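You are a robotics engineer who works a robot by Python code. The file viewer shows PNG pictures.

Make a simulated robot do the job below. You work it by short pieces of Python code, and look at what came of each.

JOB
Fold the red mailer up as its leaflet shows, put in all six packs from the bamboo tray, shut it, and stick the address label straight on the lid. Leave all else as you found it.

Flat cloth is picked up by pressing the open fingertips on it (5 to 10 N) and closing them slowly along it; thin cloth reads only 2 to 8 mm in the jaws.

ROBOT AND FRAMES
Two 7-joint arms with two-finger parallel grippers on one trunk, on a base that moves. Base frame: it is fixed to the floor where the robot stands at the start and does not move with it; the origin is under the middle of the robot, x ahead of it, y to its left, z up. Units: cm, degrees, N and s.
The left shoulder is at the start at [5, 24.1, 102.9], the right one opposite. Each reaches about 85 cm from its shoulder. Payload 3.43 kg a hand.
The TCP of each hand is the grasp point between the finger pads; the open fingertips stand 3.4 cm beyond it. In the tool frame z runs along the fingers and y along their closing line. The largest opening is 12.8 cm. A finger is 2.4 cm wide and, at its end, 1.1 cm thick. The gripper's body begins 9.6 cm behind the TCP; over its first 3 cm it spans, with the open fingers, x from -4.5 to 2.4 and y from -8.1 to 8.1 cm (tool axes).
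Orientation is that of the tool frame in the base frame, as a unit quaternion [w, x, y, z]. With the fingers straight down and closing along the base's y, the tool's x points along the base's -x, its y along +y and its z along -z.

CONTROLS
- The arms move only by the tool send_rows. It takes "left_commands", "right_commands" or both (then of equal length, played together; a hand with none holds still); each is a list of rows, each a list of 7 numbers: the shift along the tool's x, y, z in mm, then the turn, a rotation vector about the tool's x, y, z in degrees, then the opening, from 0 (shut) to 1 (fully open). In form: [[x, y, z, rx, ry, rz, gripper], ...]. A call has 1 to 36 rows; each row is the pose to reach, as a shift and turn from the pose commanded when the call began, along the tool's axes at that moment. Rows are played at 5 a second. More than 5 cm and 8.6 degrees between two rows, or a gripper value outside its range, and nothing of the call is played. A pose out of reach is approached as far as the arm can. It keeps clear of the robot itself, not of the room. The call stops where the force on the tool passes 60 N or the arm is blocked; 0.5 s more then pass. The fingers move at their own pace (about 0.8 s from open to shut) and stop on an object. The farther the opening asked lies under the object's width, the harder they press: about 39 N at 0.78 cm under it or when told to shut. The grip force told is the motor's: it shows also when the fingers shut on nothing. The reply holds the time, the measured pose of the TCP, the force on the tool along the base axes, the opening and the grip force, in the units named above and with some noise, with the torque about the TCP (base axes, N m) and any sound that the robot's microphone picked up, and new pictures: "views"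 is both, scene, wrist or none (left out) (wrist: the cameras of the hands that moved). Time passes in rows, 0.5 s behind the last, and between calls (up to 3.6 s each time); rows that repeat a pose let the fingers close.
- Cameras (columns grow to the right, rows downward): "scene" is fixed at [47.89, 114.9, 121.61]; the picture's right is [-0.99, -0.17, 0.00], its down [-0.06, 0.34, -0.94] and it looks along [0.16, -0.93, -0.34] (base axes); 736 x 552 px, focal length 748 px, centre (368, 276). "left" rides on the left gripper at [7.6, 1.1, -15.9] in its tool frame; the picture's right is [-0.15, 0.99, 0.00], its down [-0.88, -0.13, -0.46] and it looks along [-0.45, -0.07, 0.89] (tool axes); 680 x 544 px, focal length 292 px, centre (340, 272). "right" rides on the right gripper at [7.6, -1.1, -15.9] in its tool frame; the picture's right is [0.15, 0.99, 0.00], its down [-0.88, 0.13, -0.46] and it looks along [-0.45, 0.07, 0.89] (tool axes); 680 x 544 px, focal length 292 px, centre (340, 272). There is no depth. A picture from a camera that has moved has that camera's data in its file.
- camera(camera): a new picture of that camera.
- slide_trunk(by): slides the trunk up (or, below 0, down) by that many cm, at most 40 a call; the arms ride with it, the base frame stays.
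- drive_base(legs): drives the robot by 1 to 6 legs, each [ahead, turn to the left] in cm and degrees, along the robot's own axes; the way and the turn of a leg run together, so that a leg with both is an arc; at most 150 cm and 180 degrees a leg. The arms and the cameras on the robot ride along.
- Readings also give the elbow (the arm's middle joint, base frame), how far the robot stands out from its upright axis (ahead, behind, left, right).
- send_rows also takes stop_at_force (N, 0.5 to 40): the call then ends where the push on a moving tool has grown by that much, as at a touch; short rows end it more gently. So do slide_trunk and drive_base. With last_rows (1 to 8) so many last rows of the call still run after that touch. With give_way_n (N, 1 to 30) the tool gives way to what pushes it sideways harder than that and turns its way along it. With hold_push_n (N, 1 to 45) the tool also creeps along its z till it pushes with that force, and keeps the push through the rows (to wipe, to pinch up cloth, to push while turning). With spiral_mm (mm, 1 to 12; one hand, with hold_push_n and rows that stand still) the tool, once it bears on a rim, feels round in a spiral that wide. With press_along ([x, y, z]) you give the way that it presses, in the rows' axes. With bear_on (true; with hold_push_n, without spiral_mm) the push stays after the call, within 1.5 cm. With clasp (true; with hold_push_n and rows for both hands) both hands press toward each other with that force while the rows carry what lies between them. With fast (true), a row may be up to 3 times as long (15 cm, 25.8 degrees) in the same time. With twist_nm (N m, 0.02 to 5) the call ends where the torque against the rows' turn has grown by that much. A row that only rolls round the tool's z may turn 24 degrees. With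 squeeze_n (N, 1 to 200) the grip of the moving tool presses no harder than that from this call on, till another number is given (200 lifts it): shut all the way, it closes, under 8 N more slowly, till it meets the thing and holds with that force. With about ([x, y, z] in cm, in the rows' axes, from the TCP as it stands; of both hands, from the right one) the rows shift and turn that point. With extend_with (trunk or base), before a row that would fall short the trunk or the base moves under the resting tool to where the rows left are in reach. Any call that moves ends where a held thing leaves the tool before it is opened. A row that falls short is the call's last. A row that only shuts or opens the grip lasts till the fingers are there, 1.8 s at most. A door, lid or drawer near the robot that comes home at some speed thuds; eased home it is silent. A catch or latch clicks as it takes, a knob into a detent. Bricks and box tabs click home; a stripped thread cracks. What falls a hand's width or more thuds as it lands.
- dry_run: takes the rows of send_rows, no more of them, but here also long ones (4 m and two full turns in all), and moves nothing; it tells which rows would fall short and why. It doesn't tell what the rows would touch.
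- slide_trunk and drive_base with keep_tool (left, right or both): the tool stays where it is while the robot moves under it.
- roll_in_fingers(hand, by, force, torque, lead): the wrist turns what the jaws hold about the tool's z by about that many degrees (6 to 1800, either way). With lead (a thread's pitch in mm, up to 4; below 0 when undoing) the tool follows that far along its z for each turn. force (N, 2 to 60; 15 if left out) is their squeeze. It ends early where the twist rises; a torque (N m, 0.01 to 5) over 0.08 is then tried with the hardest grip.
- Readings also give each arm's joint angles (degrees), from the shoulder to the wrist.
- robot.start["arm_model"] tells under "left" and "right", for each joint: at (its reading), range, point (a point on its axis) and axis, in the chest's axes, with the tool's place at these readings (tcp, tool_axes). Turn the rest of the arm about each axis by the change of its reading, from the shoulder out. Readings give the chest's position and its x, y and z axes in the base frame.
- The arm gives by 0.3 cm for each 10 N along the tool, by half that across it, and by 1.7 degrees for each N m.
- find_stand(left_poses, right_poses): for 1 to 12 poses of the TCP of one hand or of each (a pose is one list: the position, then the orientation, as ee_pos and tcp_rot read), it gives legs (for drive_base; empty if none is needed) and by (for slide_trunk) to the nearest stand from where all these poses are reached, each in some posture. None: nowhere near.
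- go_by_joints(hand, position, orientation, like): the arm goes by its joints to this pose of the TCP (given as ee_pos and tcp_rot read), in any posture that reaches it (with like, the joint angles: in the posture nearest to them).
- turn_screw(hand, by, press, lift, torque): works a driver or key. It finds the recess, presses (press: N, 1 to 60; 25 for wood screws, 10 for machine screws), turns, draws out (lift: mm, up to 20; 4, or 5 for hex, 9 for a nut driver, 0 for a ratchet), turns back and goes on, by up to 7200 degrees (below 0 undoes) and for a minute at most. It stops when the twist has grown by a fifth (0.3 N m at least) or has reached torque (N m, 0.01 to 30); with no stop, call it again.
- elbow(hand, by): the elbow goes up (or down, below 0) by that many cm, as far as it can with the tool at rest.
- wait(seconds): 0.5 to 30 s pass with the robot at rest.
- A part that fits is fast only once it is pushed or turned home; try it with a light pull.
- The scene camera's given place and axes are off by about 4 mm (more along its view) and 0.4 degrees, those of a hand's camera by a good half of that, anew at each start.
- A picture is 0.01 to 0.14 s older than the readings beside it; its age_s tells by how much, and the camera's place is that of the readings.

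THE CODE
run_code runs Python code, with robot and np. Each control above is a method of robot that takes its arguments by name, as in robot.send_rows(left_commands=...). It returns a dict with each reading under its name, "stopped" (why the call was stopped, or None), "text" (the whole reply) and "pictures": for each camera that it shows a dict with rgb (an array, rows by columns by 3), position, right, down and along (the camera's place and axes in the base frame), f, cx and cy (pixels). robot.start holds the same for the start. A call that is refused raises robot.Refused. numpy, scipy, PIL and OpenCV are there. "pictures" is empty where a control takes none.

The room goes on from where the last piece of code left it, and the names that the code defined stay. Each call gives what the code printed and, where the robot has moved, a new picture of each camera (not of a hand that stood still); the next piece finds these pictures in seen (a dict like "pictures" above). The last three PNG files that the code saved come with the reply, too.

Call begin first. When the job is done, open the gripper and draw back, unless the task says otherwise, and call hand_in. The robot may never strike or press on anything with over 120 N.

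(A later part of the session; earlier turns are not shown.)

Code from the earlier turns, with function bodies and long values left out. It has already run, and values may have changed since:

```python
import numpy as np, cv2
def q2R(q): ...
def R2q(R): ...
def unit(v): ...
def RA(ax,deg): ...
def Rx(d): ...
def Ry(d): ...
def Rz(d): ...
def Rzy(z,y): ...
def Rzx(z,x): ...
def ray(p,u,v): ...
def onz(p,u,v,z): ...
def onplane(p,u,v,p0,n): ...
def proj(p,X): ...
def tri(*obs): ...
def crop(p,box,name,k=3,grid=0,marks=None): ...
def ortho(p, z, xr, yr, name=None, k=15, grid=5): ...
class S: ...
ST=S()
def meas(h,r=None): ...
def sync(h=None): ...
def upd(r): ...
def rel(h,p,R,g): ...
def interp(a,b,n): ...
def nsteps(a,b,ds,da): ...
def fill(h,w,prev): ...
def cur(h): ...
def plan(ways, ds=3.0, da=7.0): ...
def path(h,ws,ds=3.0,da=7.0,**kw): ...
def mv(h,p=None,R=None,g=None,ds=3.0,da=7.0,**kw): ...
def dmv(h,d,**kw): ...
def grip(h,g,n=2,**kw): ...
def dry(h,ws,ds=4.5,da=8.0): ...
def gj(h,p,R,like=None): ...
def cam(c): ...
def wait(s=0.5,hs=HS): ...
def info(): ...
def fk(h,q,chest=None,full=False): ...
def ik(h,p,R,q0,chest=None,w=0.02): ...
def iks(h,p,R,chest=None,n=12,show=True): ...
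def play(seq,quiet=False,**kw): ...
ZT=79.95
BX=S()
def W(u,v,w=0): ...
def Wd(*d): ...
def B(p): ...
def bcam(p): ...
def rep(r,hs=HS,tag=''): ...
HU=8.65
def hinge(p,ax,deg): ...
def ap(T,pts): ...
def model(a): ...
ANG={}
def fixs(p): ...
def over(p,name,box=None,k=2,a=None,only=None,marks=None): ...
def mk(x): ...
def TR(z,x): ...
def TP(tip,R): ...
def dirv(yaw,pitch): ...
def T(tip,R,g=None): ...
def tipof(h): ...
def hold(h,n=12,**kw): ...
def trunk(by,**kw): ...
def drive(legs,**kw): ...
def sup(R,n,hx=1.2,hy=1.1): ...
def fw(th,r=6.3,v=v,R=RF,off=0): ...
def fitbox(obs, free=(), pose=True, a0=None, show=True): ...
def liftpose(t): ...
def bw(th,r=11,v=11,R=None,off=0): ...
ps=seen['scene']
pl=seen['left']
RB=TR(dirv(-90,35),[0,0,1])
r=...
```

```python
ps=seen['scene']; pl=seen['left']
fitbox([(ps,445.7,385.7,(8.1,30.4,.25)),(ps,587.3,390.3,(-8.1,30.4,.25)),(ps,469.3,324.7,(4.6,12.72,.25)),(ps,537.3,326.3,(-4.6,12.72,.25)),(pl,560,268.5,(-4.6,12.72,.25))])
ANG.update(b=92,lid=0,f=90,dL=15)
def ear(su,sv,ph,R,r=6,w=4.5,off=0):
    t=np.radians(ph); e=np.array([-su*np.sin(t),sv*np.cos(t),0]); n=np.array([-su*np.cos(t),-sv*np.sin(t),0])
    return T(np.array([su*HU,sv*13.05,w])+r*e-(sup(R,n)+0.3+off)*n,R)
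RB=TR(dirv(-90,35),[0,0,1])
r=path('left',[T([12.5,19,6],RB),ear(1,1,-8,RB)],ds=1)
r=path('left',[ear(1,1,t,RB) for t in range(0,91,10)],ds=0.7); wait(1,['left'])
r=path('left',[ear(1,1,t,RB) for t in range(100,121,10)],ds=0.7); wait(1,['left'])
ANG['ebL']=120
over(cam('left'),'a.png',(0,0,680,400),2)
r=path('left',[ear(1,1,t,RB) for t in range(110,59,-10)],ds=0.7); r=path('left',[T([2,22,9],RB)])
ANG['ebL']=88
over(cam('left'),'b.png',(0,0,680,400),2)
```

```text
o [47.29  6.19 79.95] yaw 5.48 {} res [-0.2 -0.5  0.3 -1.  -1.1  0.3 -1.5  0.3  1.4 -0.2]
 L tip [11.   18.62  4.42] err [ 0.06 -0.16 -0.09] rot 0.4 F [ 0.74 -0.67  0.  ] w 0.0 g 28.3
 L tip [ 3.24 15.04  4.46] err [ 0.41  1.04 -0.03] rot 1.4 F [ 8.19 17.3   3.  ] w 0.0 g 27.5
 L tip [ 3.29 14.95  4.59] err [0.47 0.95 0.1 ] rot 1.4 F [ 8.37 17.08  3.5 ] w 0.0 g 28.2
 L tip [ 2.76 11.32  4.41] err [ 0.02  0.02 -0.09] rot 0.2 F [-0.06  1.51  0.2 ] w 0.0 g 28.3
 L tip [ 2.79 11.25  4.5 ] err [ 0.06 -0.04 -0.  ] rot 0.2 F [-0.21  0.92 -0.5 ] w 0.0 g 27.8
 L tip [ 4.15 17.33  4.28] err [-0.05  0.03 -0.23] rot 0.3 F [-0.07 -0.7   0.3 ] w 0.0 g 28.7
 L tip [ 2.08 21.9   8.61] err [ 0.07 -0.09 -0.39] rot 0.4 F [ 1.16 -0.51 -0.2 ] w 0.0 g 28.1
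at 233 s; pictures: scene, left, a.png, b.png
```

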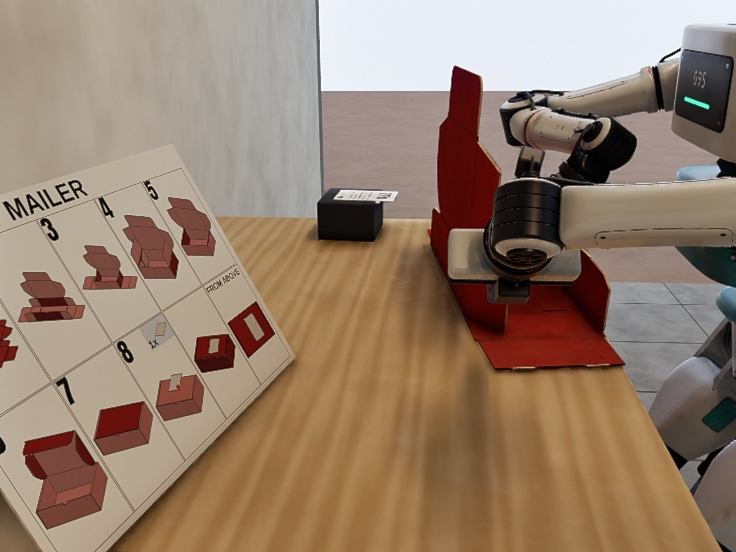

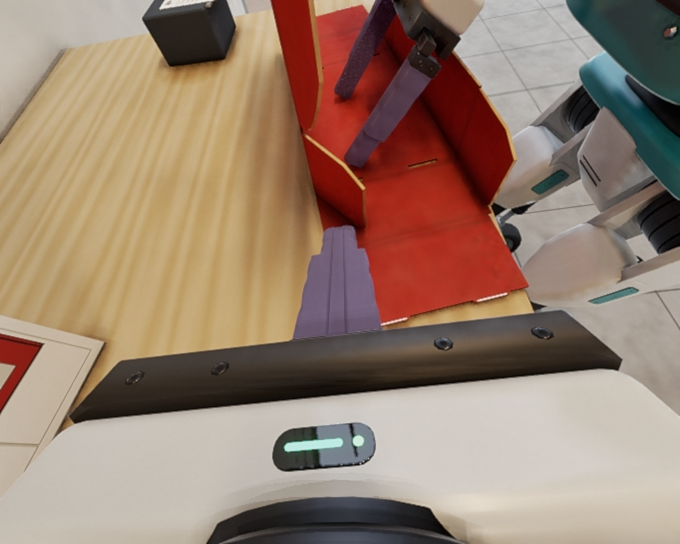

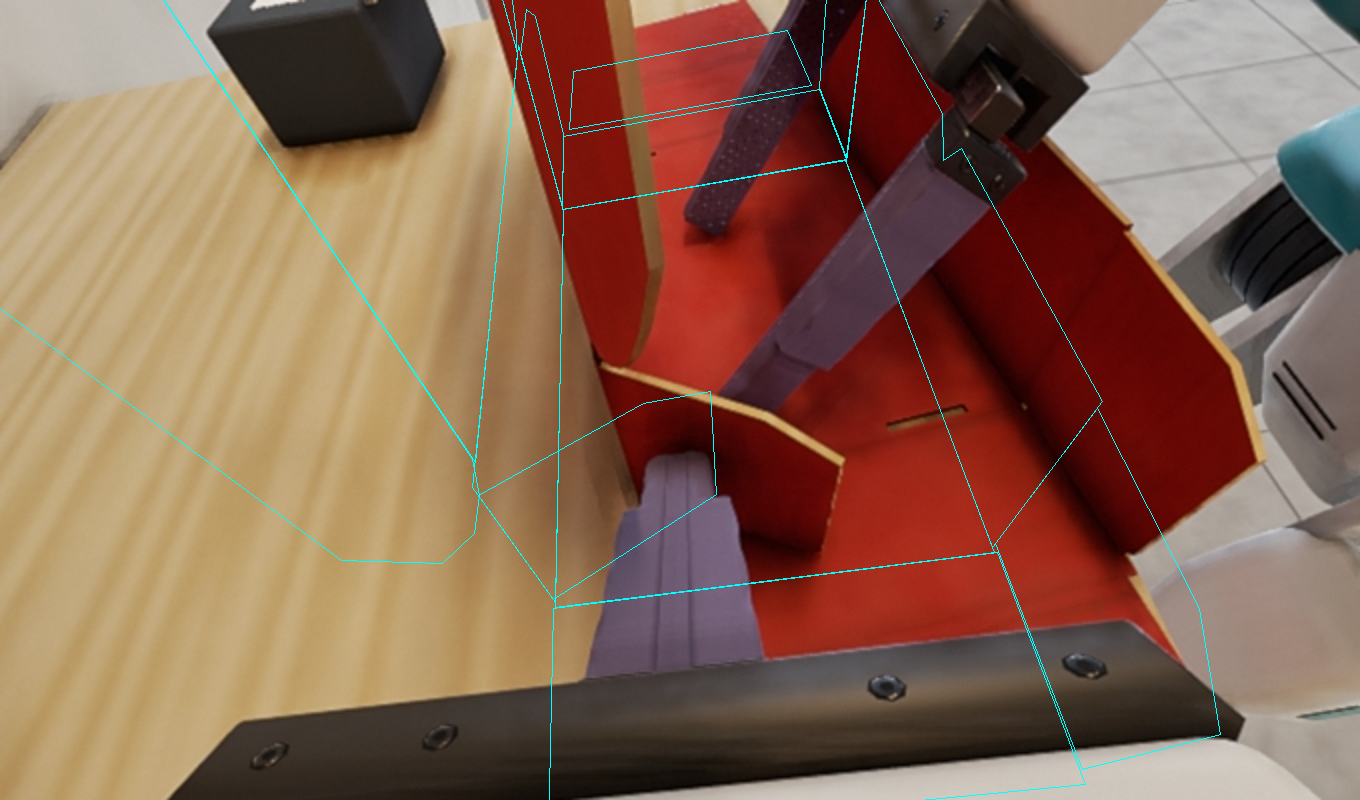

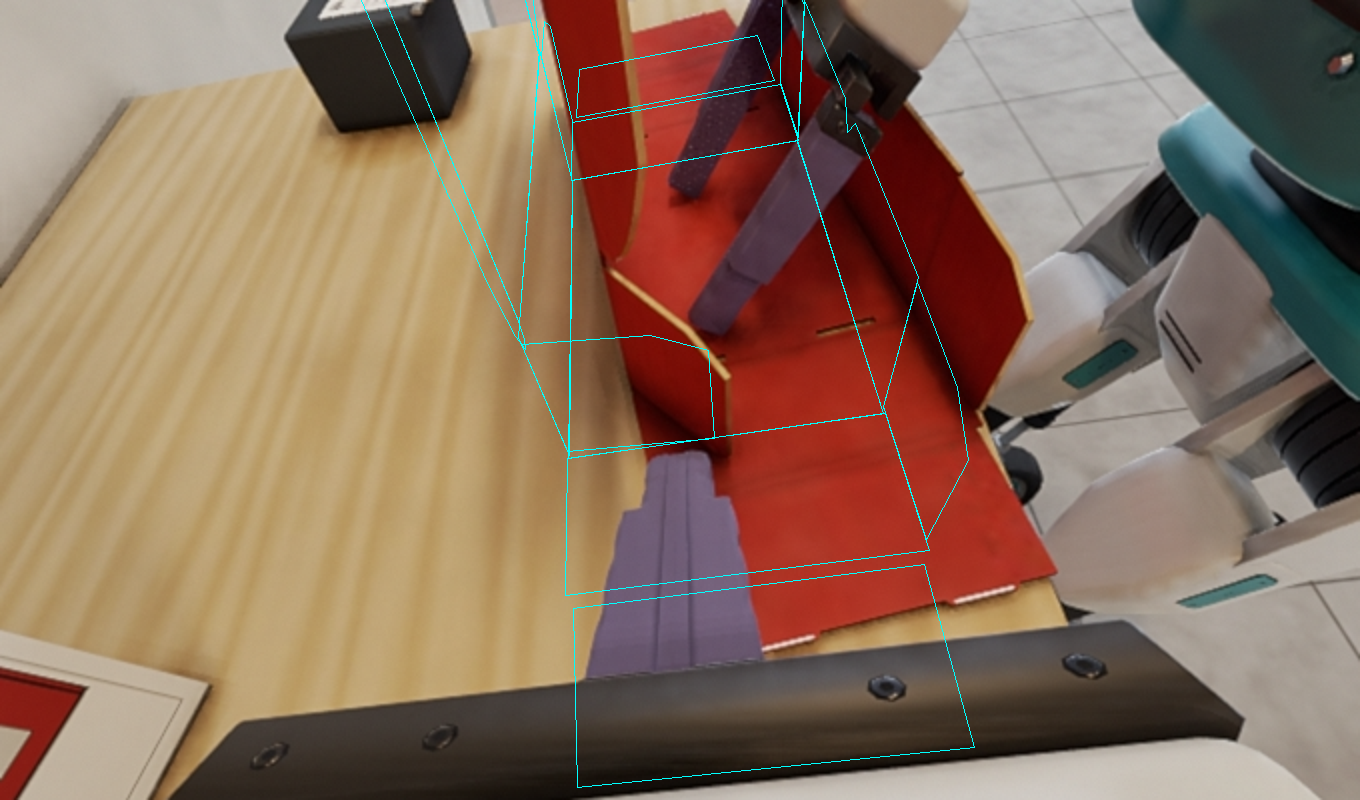

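```python
ps=seen['scene']; pl=seen['left']
fitbox([(pl,845/2,326/2,(-4.6,12.72,.25)),(pl,1056/2,573/2,(-8.1,30.4,.25)),(pl,725/2,10/2,(-8.1,-30.4,.25)),(ps,495,368,(8.1,30.4,.25)),(ps,624,364,(-8.1,30.4,.25))])
wait(0.5)
sync('right'); dmv('right',[0,0,3],ds=0.7); sync('right')
ANG['ebL']=40
pl=cam('left');over(pl,'b.png',(0,0,680,400),2); over(cam('scene'),'c.png',(330,50,700,410),3)
```

```text
o [46.01  0.47 79.95] yaw 13.06 {} res [ 0.2 -0.2  0.9  0.  -0.4 -0.7 -1.5 -0.   0.2 -0.3]
 L tip [ 7.5  26.66  8.61] err [ 0.1  -0.13 -0.4 ] rot 0.3 F [ 0.07  0.29 -0.6 ] w 0.0 g 27.8
 R tip [2.74 3.8  1.  ] err [-0.19 -0.18 -0.02] rot 0.7 F [-4.32 -4.03 19.5 ] w 12.76 g 0.0
 R tip [2.83 3.88 3.2 ] err [ 0.1   0.12 -0.78] rot 0.6 F [-0.31 -0.44  1.1 ] w 12.81 g 0.0
at 235 s; pictures: scene, right, b.png, c.png
```

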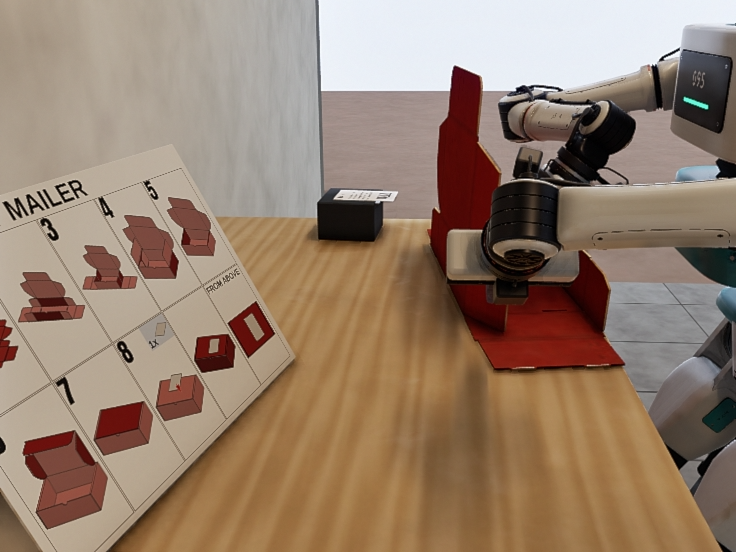

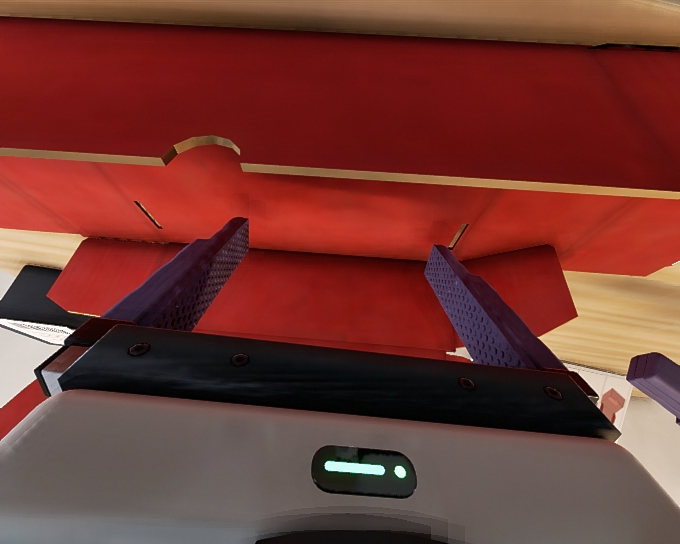

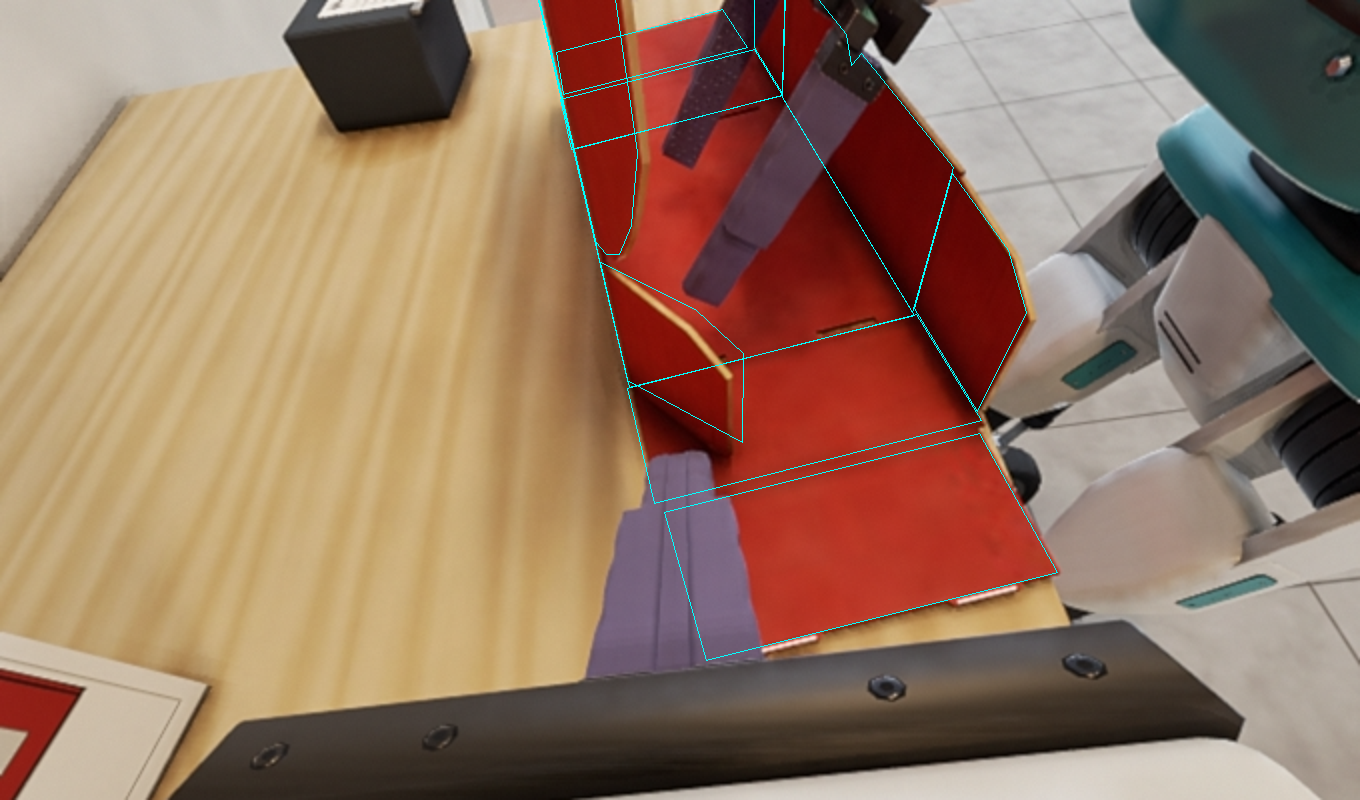

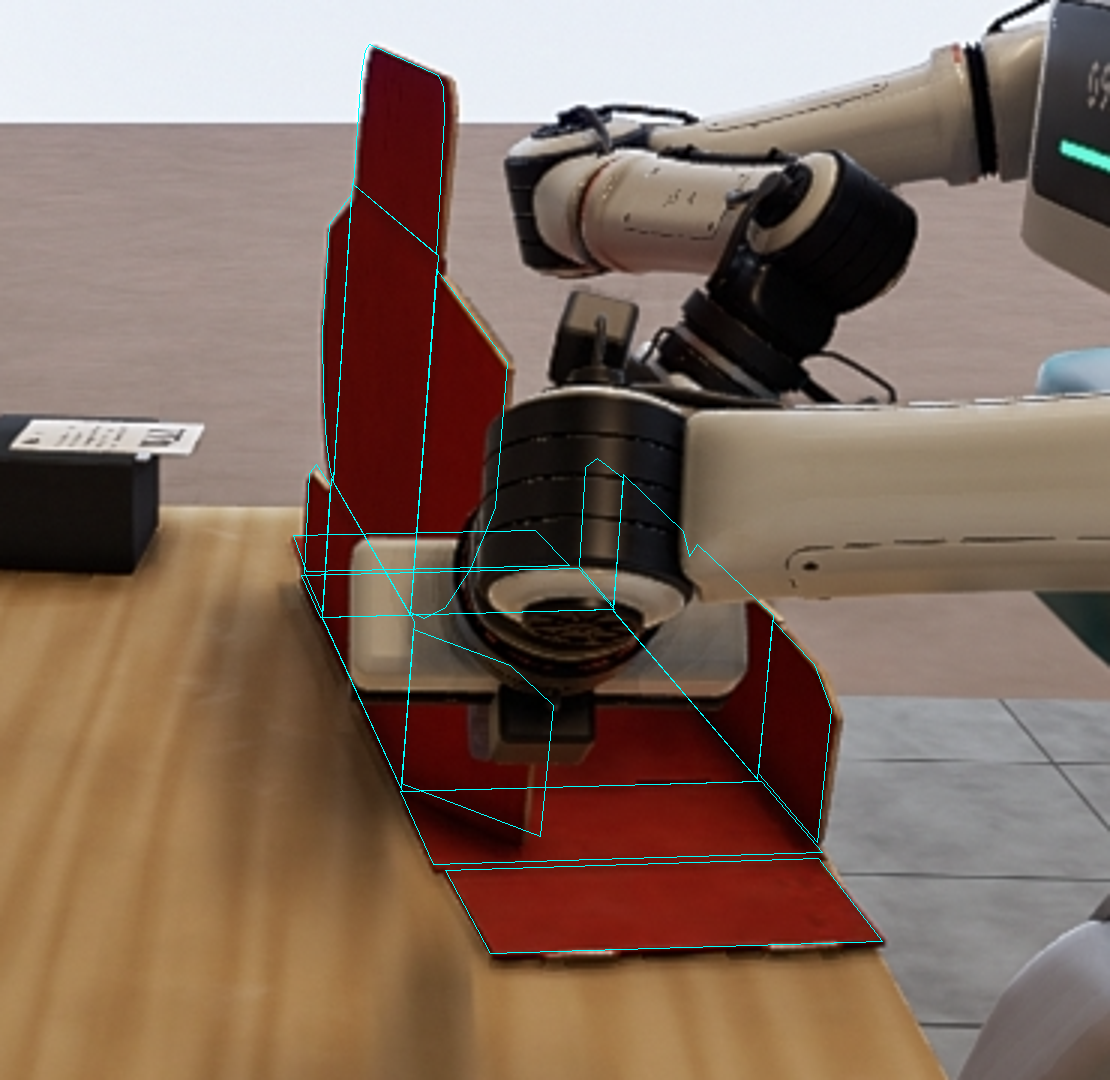

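```python
path('left',[T([6,30,14],RB)])
drive([[-6,0]],keep_tool='both')
RH=TR(dirv(0,58),[-1,0,0])
r=path('right',[T([1.5,-2.5,3],RH,1)],ds=1)
r=path('right',[T([1.5,-2.5,0.3],RH,1)],ds=0.3,stop_at_force=4)
def pdown(h): return [float(x) for x in ST.cmd[h][1].T@np.array([0,0,-1])]
t0=tipof('right'); print(t0)
BX.o=np.array([39.2,6.0,ZT]); BX.yaw=5.3
RH=TR(dirv(0,58),[-1,0,0])
dry('right',[T(t0,RH,1)])
r=path('right',[T(t0,RH,1)],ds=0.5,da=0.6,hold_push_n=10,press_along=pdown('right'))
sync('right'); wait(0.5)
over(cam('left'),'b.png',(0,0,680,400),2); over(cam('scene'),'c.png',(330,50,736,410),3)
```

```text
L tip [ 5.95 29.97 13.55] err [-0.05 -0.03 -0.46] rot 0.2 F [-0.1   0.43  0.3 ] w 0.0 g 28.2
 L tip [ 6.01 29.92 13.68] err [ 0.01 -0.07 -0.33] rot 0.3 F [ 0.41  0.42 -0.8 ] w 0.0 g 27.9
 R tip [2.74 3.89 3.16] err [-0.08 -0.02 -0.04] rot 0.2 F [-0.03  0.31  0.7 ] w 12.81 g 0.0
[-0.11, 0.36, 5.1]
 R tip [ 1.49 -2.57  3.02] err [ 0.01 -0.08  0.02] rot 0.1 F [ 0.05 -0.22  1.  ] w 12.81 g 0.1
 R tip [ 1.41 -2.65  0.99] err [-0.06 -0.17  0.69] rot 0.1 F [-1.15 -0.55  0.7 ] w 12.81 g 0.1
   !! stopped in row 9 (right hand): the force on the tool changed by as much as was asked; the commanded pose now lies on the row's line, as far along as the tool got
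[ 1.41 -2.65  0.99]
every row is in reach
 R tip [ 1.7  -2.6   0.96] err [ 0.26  0.08 -0.05] rot 0.7 F [ 2.33 -4.13 12.8 ] w 12.81 g 0.1
 L tip [ 7.97 24.31 13.69] err [-0.21 -0.03  0.01] rot 0.0 F [-0.49  0.15 -0.5 ] w 0.0 g 27.1
 R tip [ 1.7  -2.6   0.95] err [ 0.    0.   -0.01] rot 0.0 F [ 2.71 -3.26 13.2 ] w 12.81 g 0.1
at 247 s; pictures: scene, right, left, b.png, c.png
```

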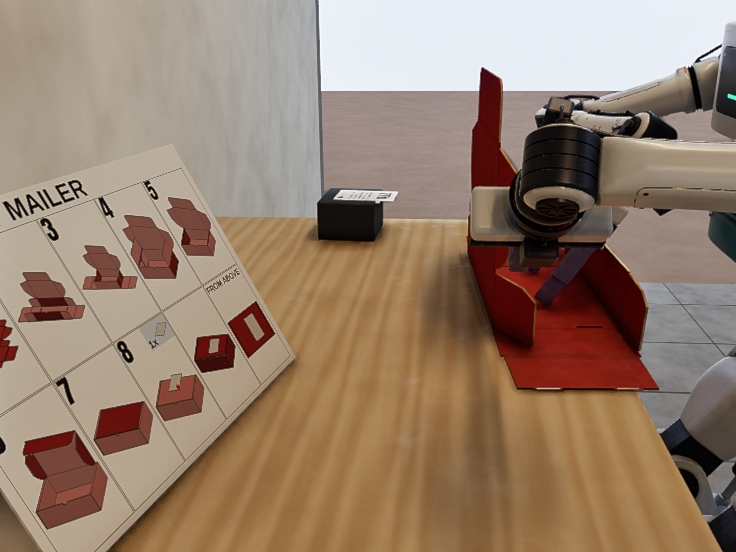

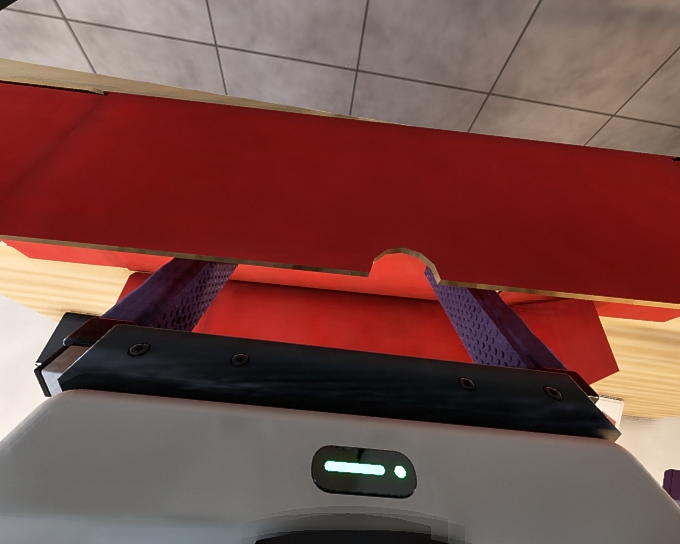

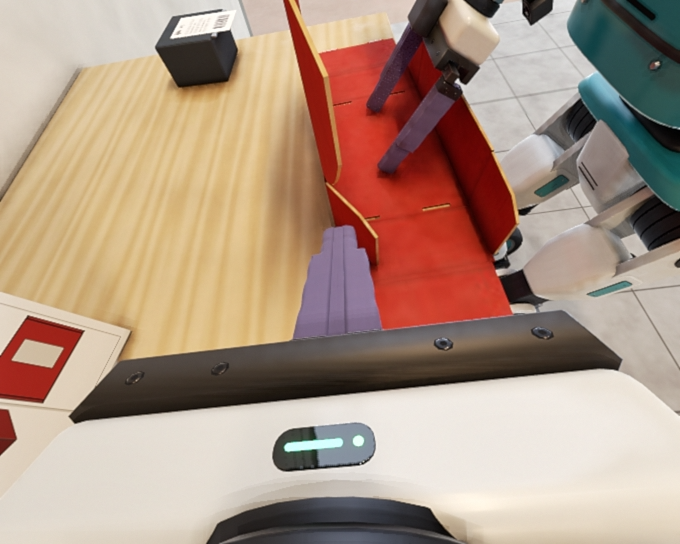

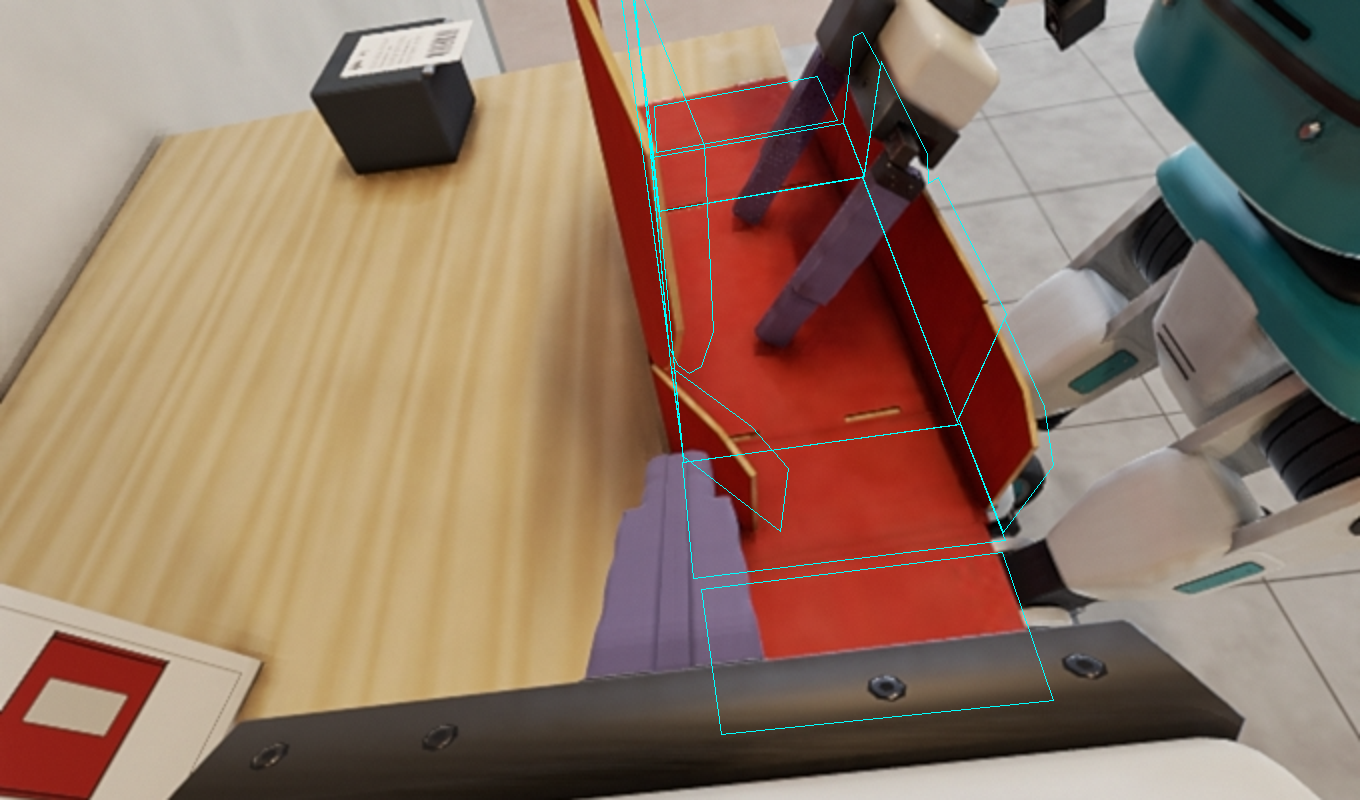

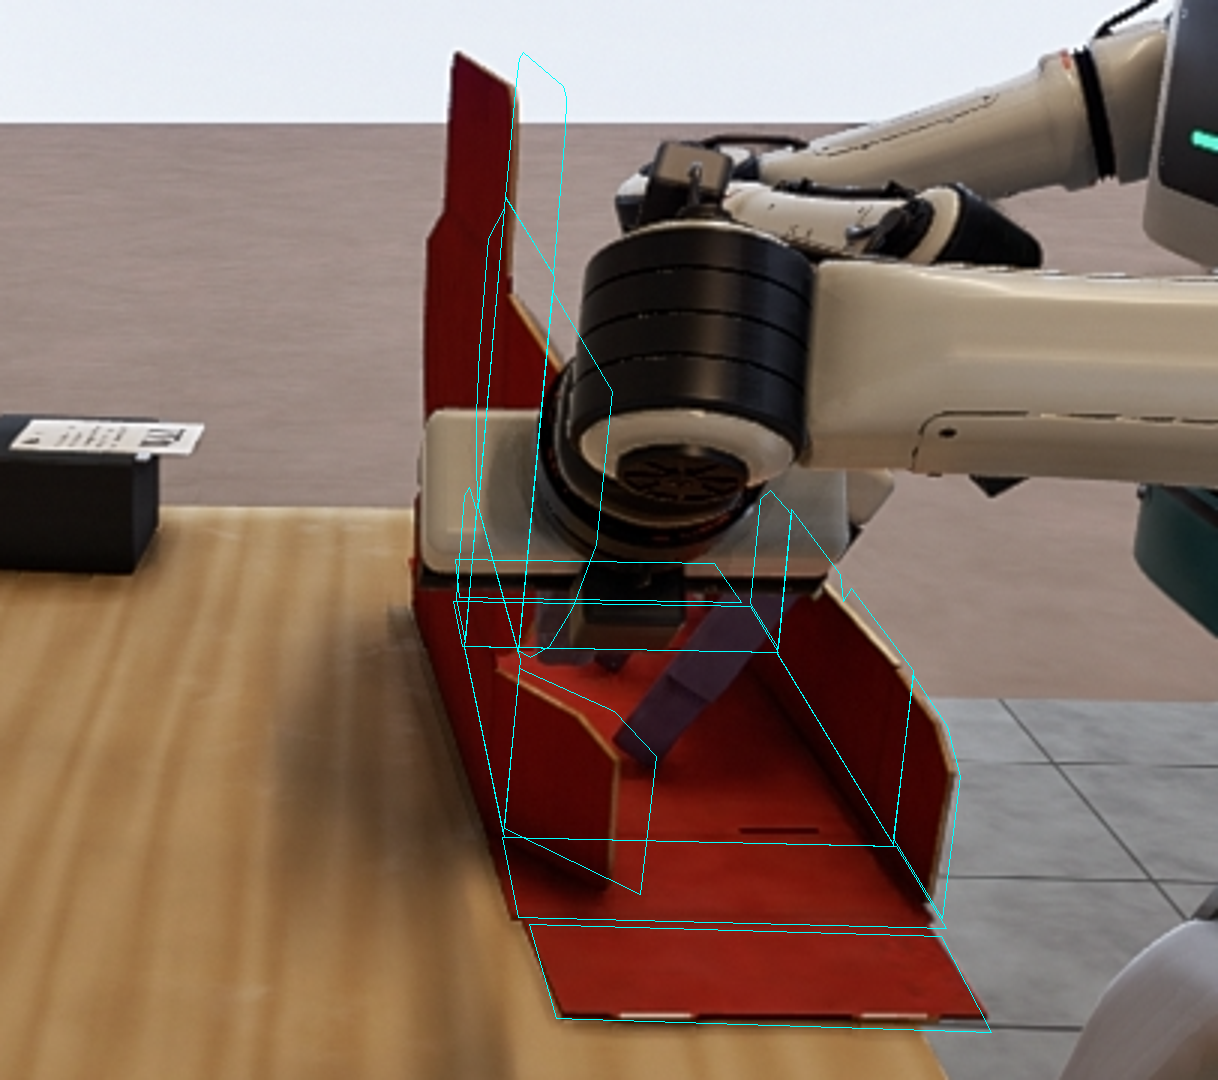

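```python
ps=seen['scene']; pl=seen['left']
ANG.update(sL=0)
fitbox([(pl,872/2,413/2,(-4.6,12.72,.25)),(pl,640/2,103/2,(8.1,-30.4,.25)),(pl,787/2,77/2,(-8.1,-30.4,.25)),(ps,330+779/3,50+829/3,(-4.6,12.72,.25)),(ps,330+556/3,50+1016/3,'iL',2),(ps,330+989/3,50+1016/3,'iL',1),(pl,752/2,473/2,'ebL',2),(ps,330+614/3,50+760/3,'ebL',2),(ps,330+515/3,50+92/3,'t',5)],free=('sL','ebL','b'))
dmv('right',[0,0,1.5],ds=0.5); sync('right')
RH=TR(dirv(0,58),[-1,0,0])
r=path('right',[T([1.5,-3,2.5],RH,1)],ds=1)
r=path('right',[T([1.5,-3,0.3],RH,1)],ds=0.3,stop_at_force=4)
hold('right',25,press_along=pdown('right'))
RB=TR(dirv(-100,30),[0,0,1])
r=path('left',[T([9,24,6],RB),ear(1,1,20,RB,r=6.3,w=2.2)],ds=1,stop_at_force=4)
if not r['bad']:
    r=path('left',[ear(1,1,t,RB,r=6.3,w=2.2+(t-20)*0.025) for t in range(30,91,10)],ds=0.5,stop_at_force=5); wait(1,['left'])
over(cam('left'),'a.png',(0,0,680,400),2,a=dict(ANG,ebL=90))
```

```text
o [40.38  5.17 79.95] yaw 7.53 {'sL': -0.3, 'ebL': 29.3, 'b': 89.7} res [ 2.2  0.5 -4.1  2.   2.7 -1.2  0.6 -0.   0.3 -1.  -1.7  0.8 -0.2  0.  -0.4 -2.8  0.5  1.7]
 R tip [ 0.26 -1.56  1.85] err [-0.25  0.09 -0.58] rot 1.0 F [-0.74  0.5   1.  ] w 12.81 g 0.0
 R tip [ 1.67 -2.73  2.61] err [0.12 0.29 0.11] rot 0.2 F [ 0.1  -0.01  0.2 ] w 12.81 g 0.1
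 R tip [ 1.41 -2.96  1.07] err [-0.1   0.02  0.77] rot 0.3 F [-0.01 -1.61  0.4 ] w 12.81 g 0.0
   !! stopped in row 8 (right hand): the force on the tool changed by as much as was asked; the commanded pose now lies on the row's line, as far along as the tool got
 R tip [ 1.56 -2.91  0.9 ] err [ 0.09  0.06 -0.21] rot 1.0 F [-4.16 -4.8  24.3 ] w 12.8 g 0.1
 L tip [ 7.76 19.49  2.27] err [-0.2  -0.03  0.07] rot 0.1 F [-0.15 -0.38  0.2 ] w 0.0 g 28.3
 L tip [ 2.28 14.1   3.97] err [-0.07 -0.05  0.03] rot 0.3 F [ 1.29  1.34 -0.9 ] w 0.0 g 28.4
 L tip [ 2.28 14.1   3.99] err [-0.07 -0.05  0.04] rot 0.1 F [ 1.7   0.68 -0.2 ] w 0.0 g 27.7
at 265 s; pictures: scene, right, left, a.png
```

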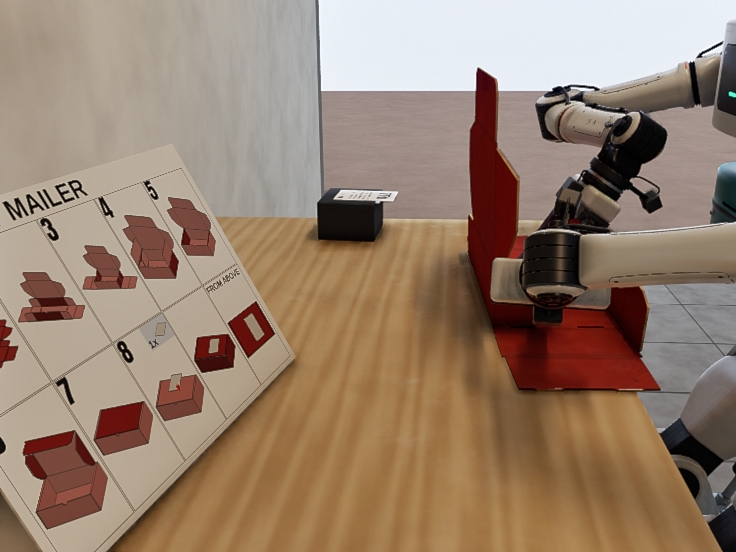

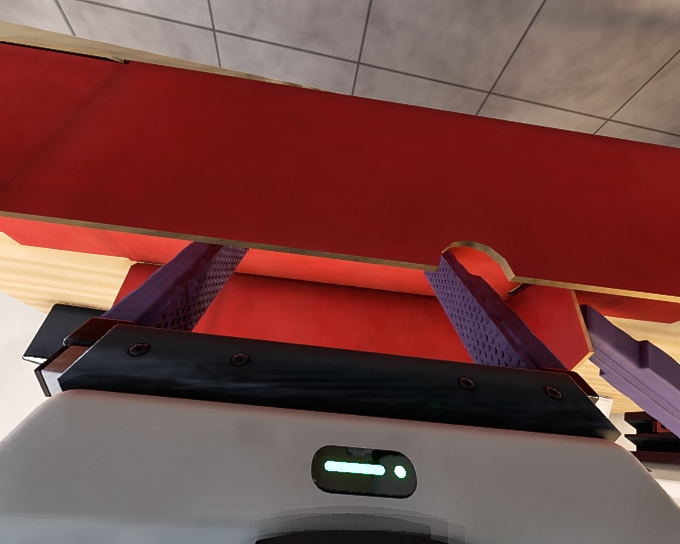

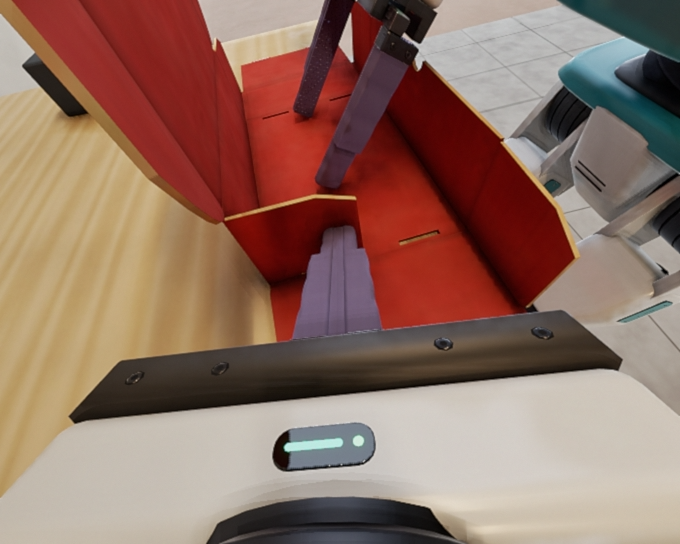

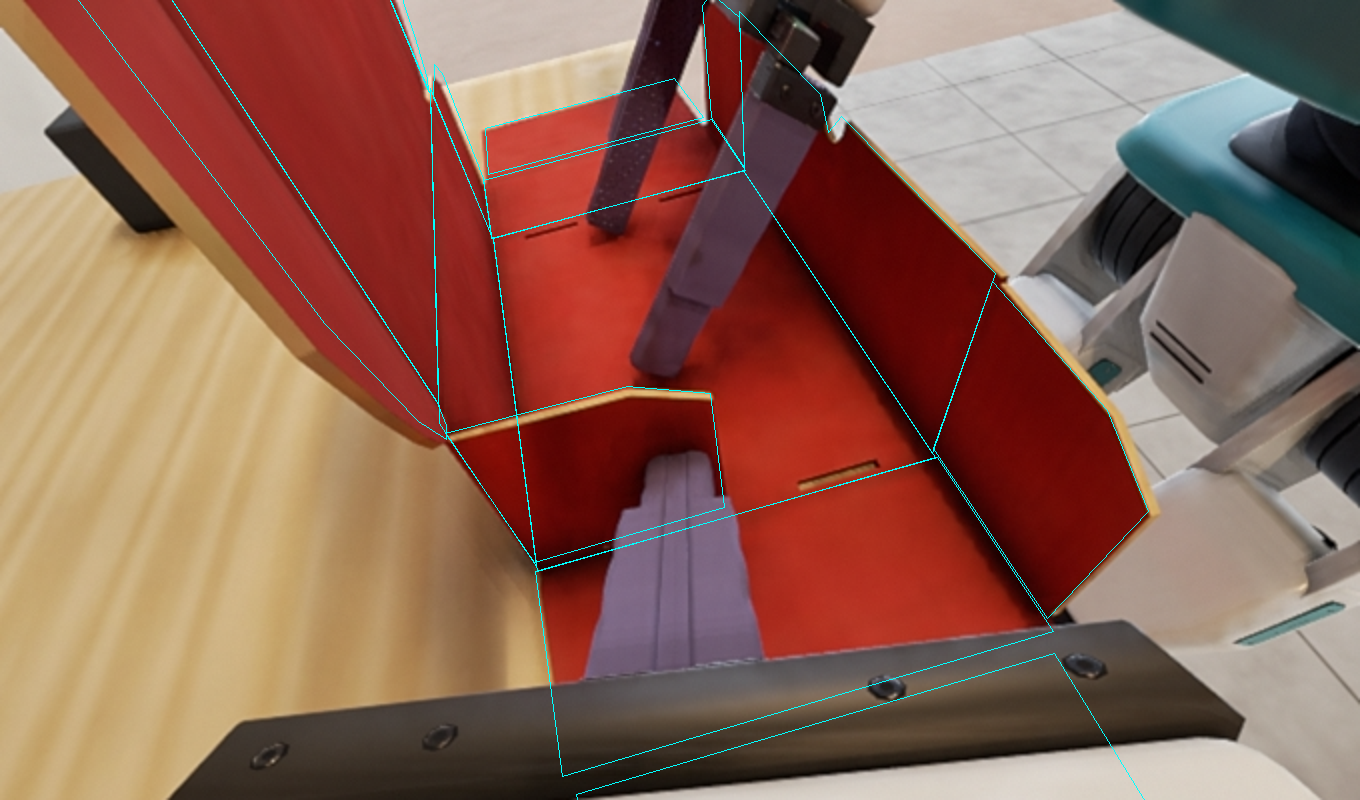

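```python
RB=TR(dirv(-95,30),[0,0,1])
r=path('left',[ear(1,1,t,RB,r=6.2,w=4+(t-90)*0.015) for t in (100,110,120,127)],ds=0.5,stop_at_force=5); wait(1,['left'])
over(cam('left'),'a.png',(0,0,680,400),2,a=dict(ANG,ebL=127))
r=path('left',[ear(1,1,t,RB,r=6.2,w=4.5) for t in (115,100,85,70)]+[T([1,22,9],RB)],ds=0.8)
ANG['ebL']=90
over(cam('left'),'b.png',(0,0,680,400),2)
```

```text
L tip [ 2.73 10.47  4.62] err [-0.06 -0.04  0.06] rot 0.3 F [0.39 0.65 0.7 ] w 0.0 g 28.2
 L tip [ 2.71 10.49  4.62] err [-0.08 -0.02  0.06] rot 0.3 F [-0.21  0.73 -0.2 ] w 0.0 g 28.0
 L tip [ 0.79 22.09  9.18] err [-0.22  0.06  0.18] rot 0.3 F [-0.27  0.24 -0.4 ] w 0.0 g 28.2
at 272 s; pictures: scene, left, a.png, b.png
```

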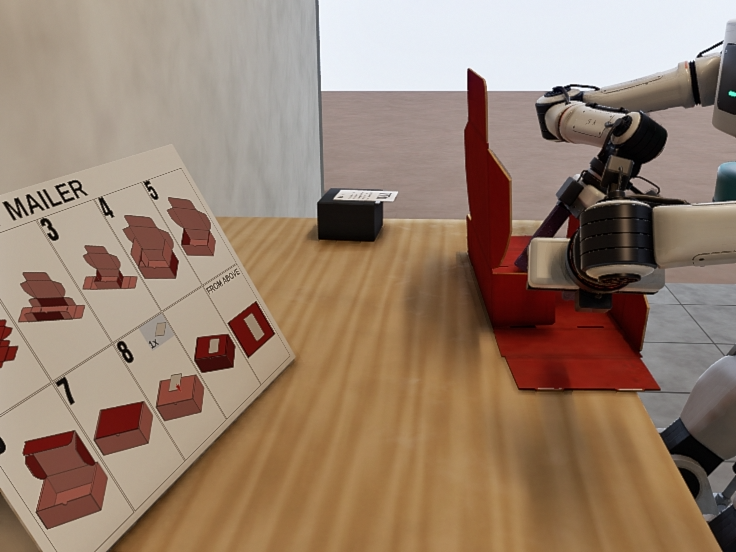

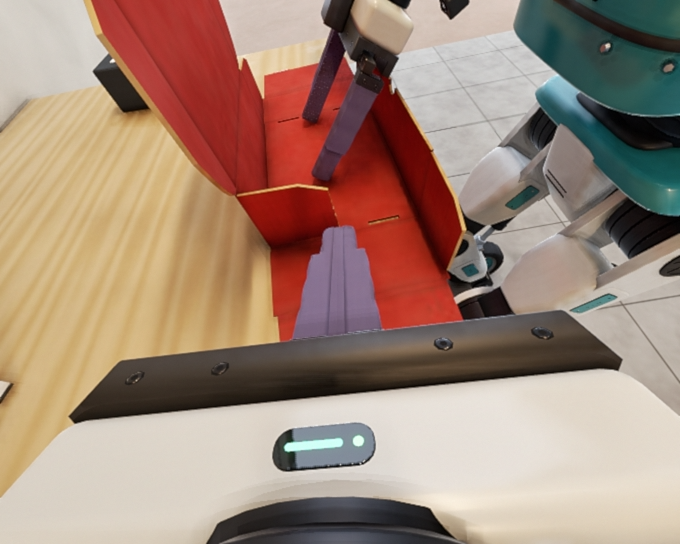

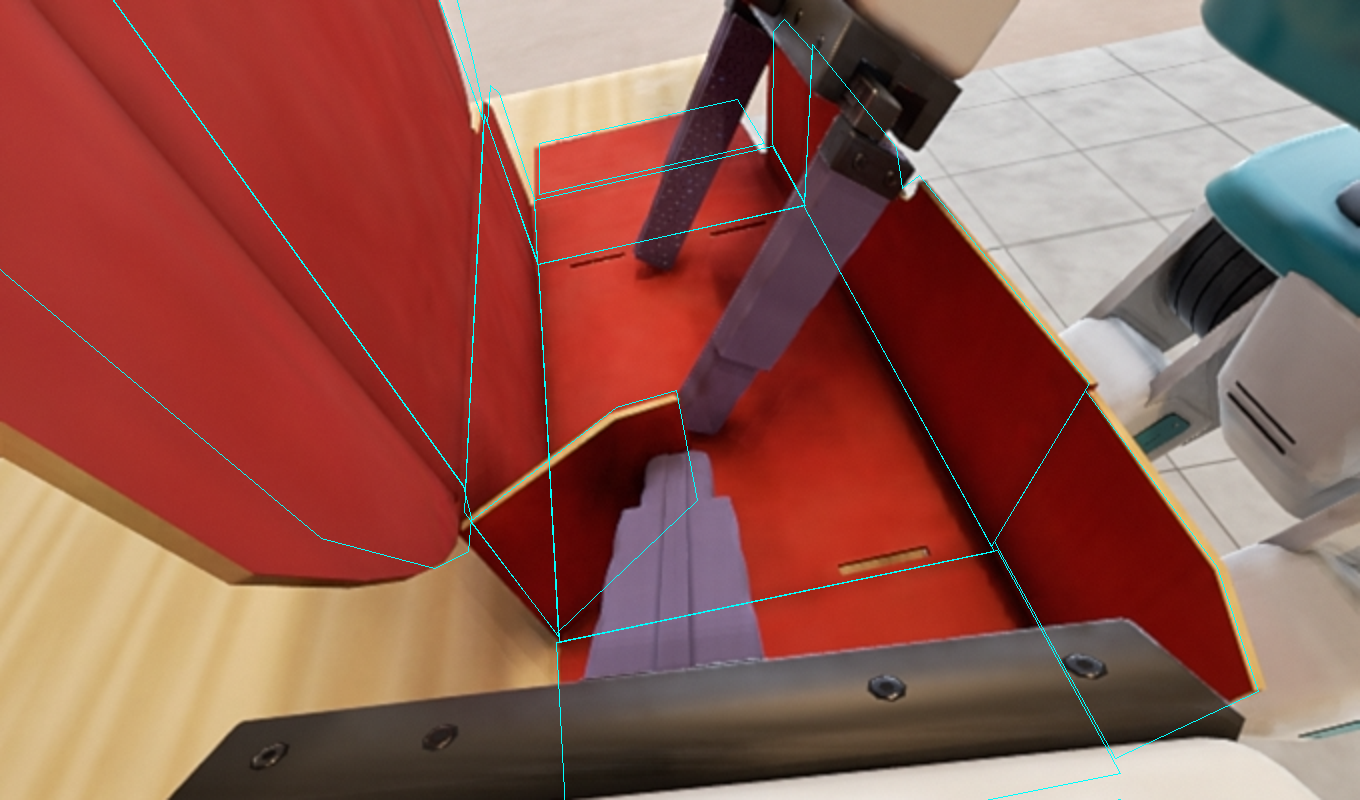

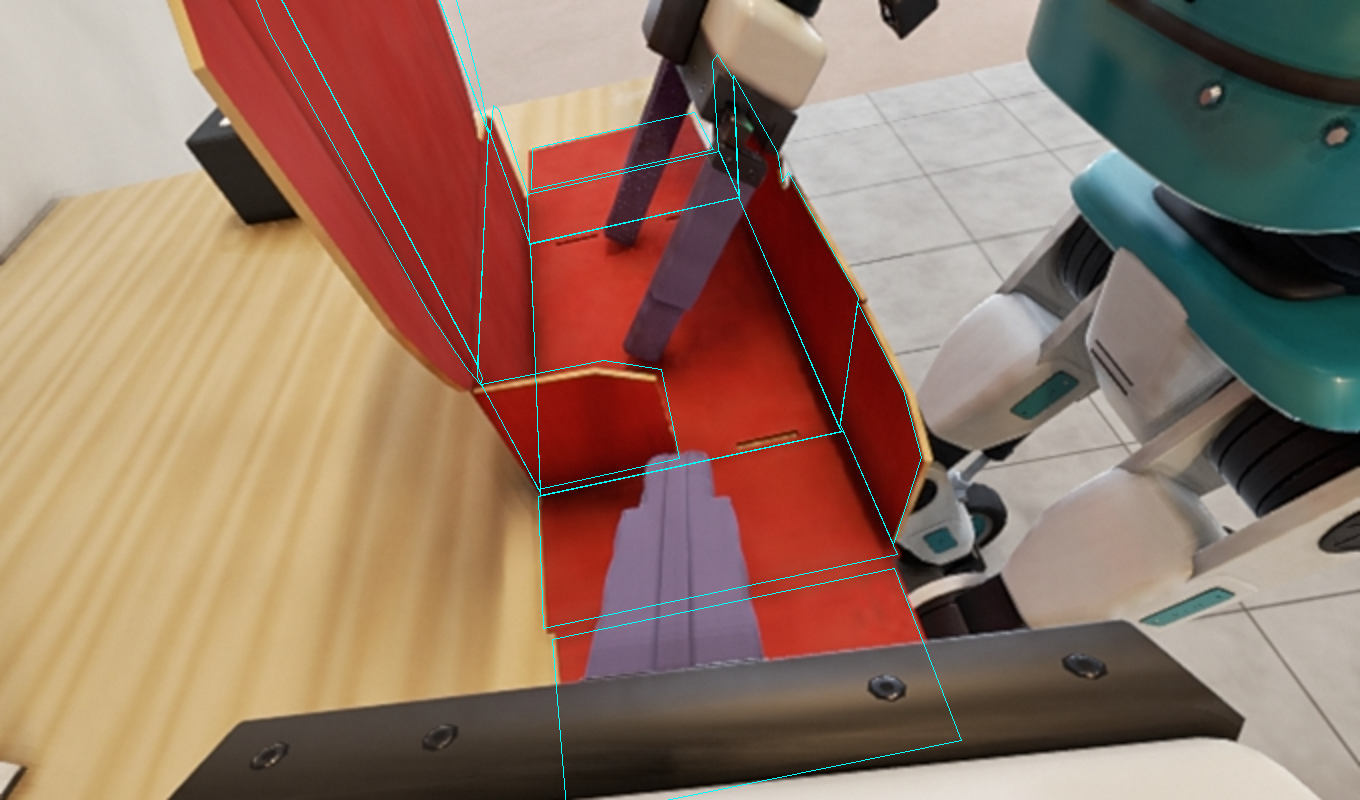

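```python
RB=TR(dirv(-78,30),[0,0,1])
ws=[T([-3,26,12],RB),T([-12.5,25,9],RB),T([-12,20,2],RB),ear(-1,1,-6,RB,r=6.3,w=1.6)]
arc=[ear(-1,1,t,RB,r=6.3,w=min(4.6,1.6+t*0.035)) for t in list(range(0,121,10))+[127]]
dry('left',ws+arc[::3])
r=path('left',ws,ds=1.5,stop_at_force=5)
if not r['bad']:
    r=path('left',arc,ds=0.5,stop_at_force=5); wait(1,['left'])
    over(cam('left'),'a.png',(0,0,680,400),2,a=dict(ANG,efL=127))
    if not r['bad']:
        r=path('left',[ear(-1,1,t,RB,r=6.2,w=4.5) for t in (115,100,85,70)]+[T([-1,22,11],RB)],ds=0.8)
        ANG['efL']=90
        over(cam('left'),'b.png',(0,0,680,400),2)
```

```text
every row is in reach
 L tip [-10.91  19.07   1.9 ] err [-0.13 -0.1   0.29] rot 0.2 F [-0.81  0.01  0.  ] w 0.0 g 27.9
 L tip [-2.82 10.65  4.76] err [-0.13  0.16  0.16] rot 0.2 F [-0.32  0.65 -0.3 ] w 0.0 g 27.9
 L tip [-2.82 10.65  4.77] err [-0.13  0.17  0.16] rot 0.2 F [-0.35  1.16  0.7 ] w 0.0 g 28.0
 L tip [-1.12 22.1  11.1 ] err [-0.13  0.09  0.09] rot 0.2 F [ 0.33 -0.55  1.  ] w 0.0 g 27.9
at 298 s; pictures: scene, left, a.png, b.png
```

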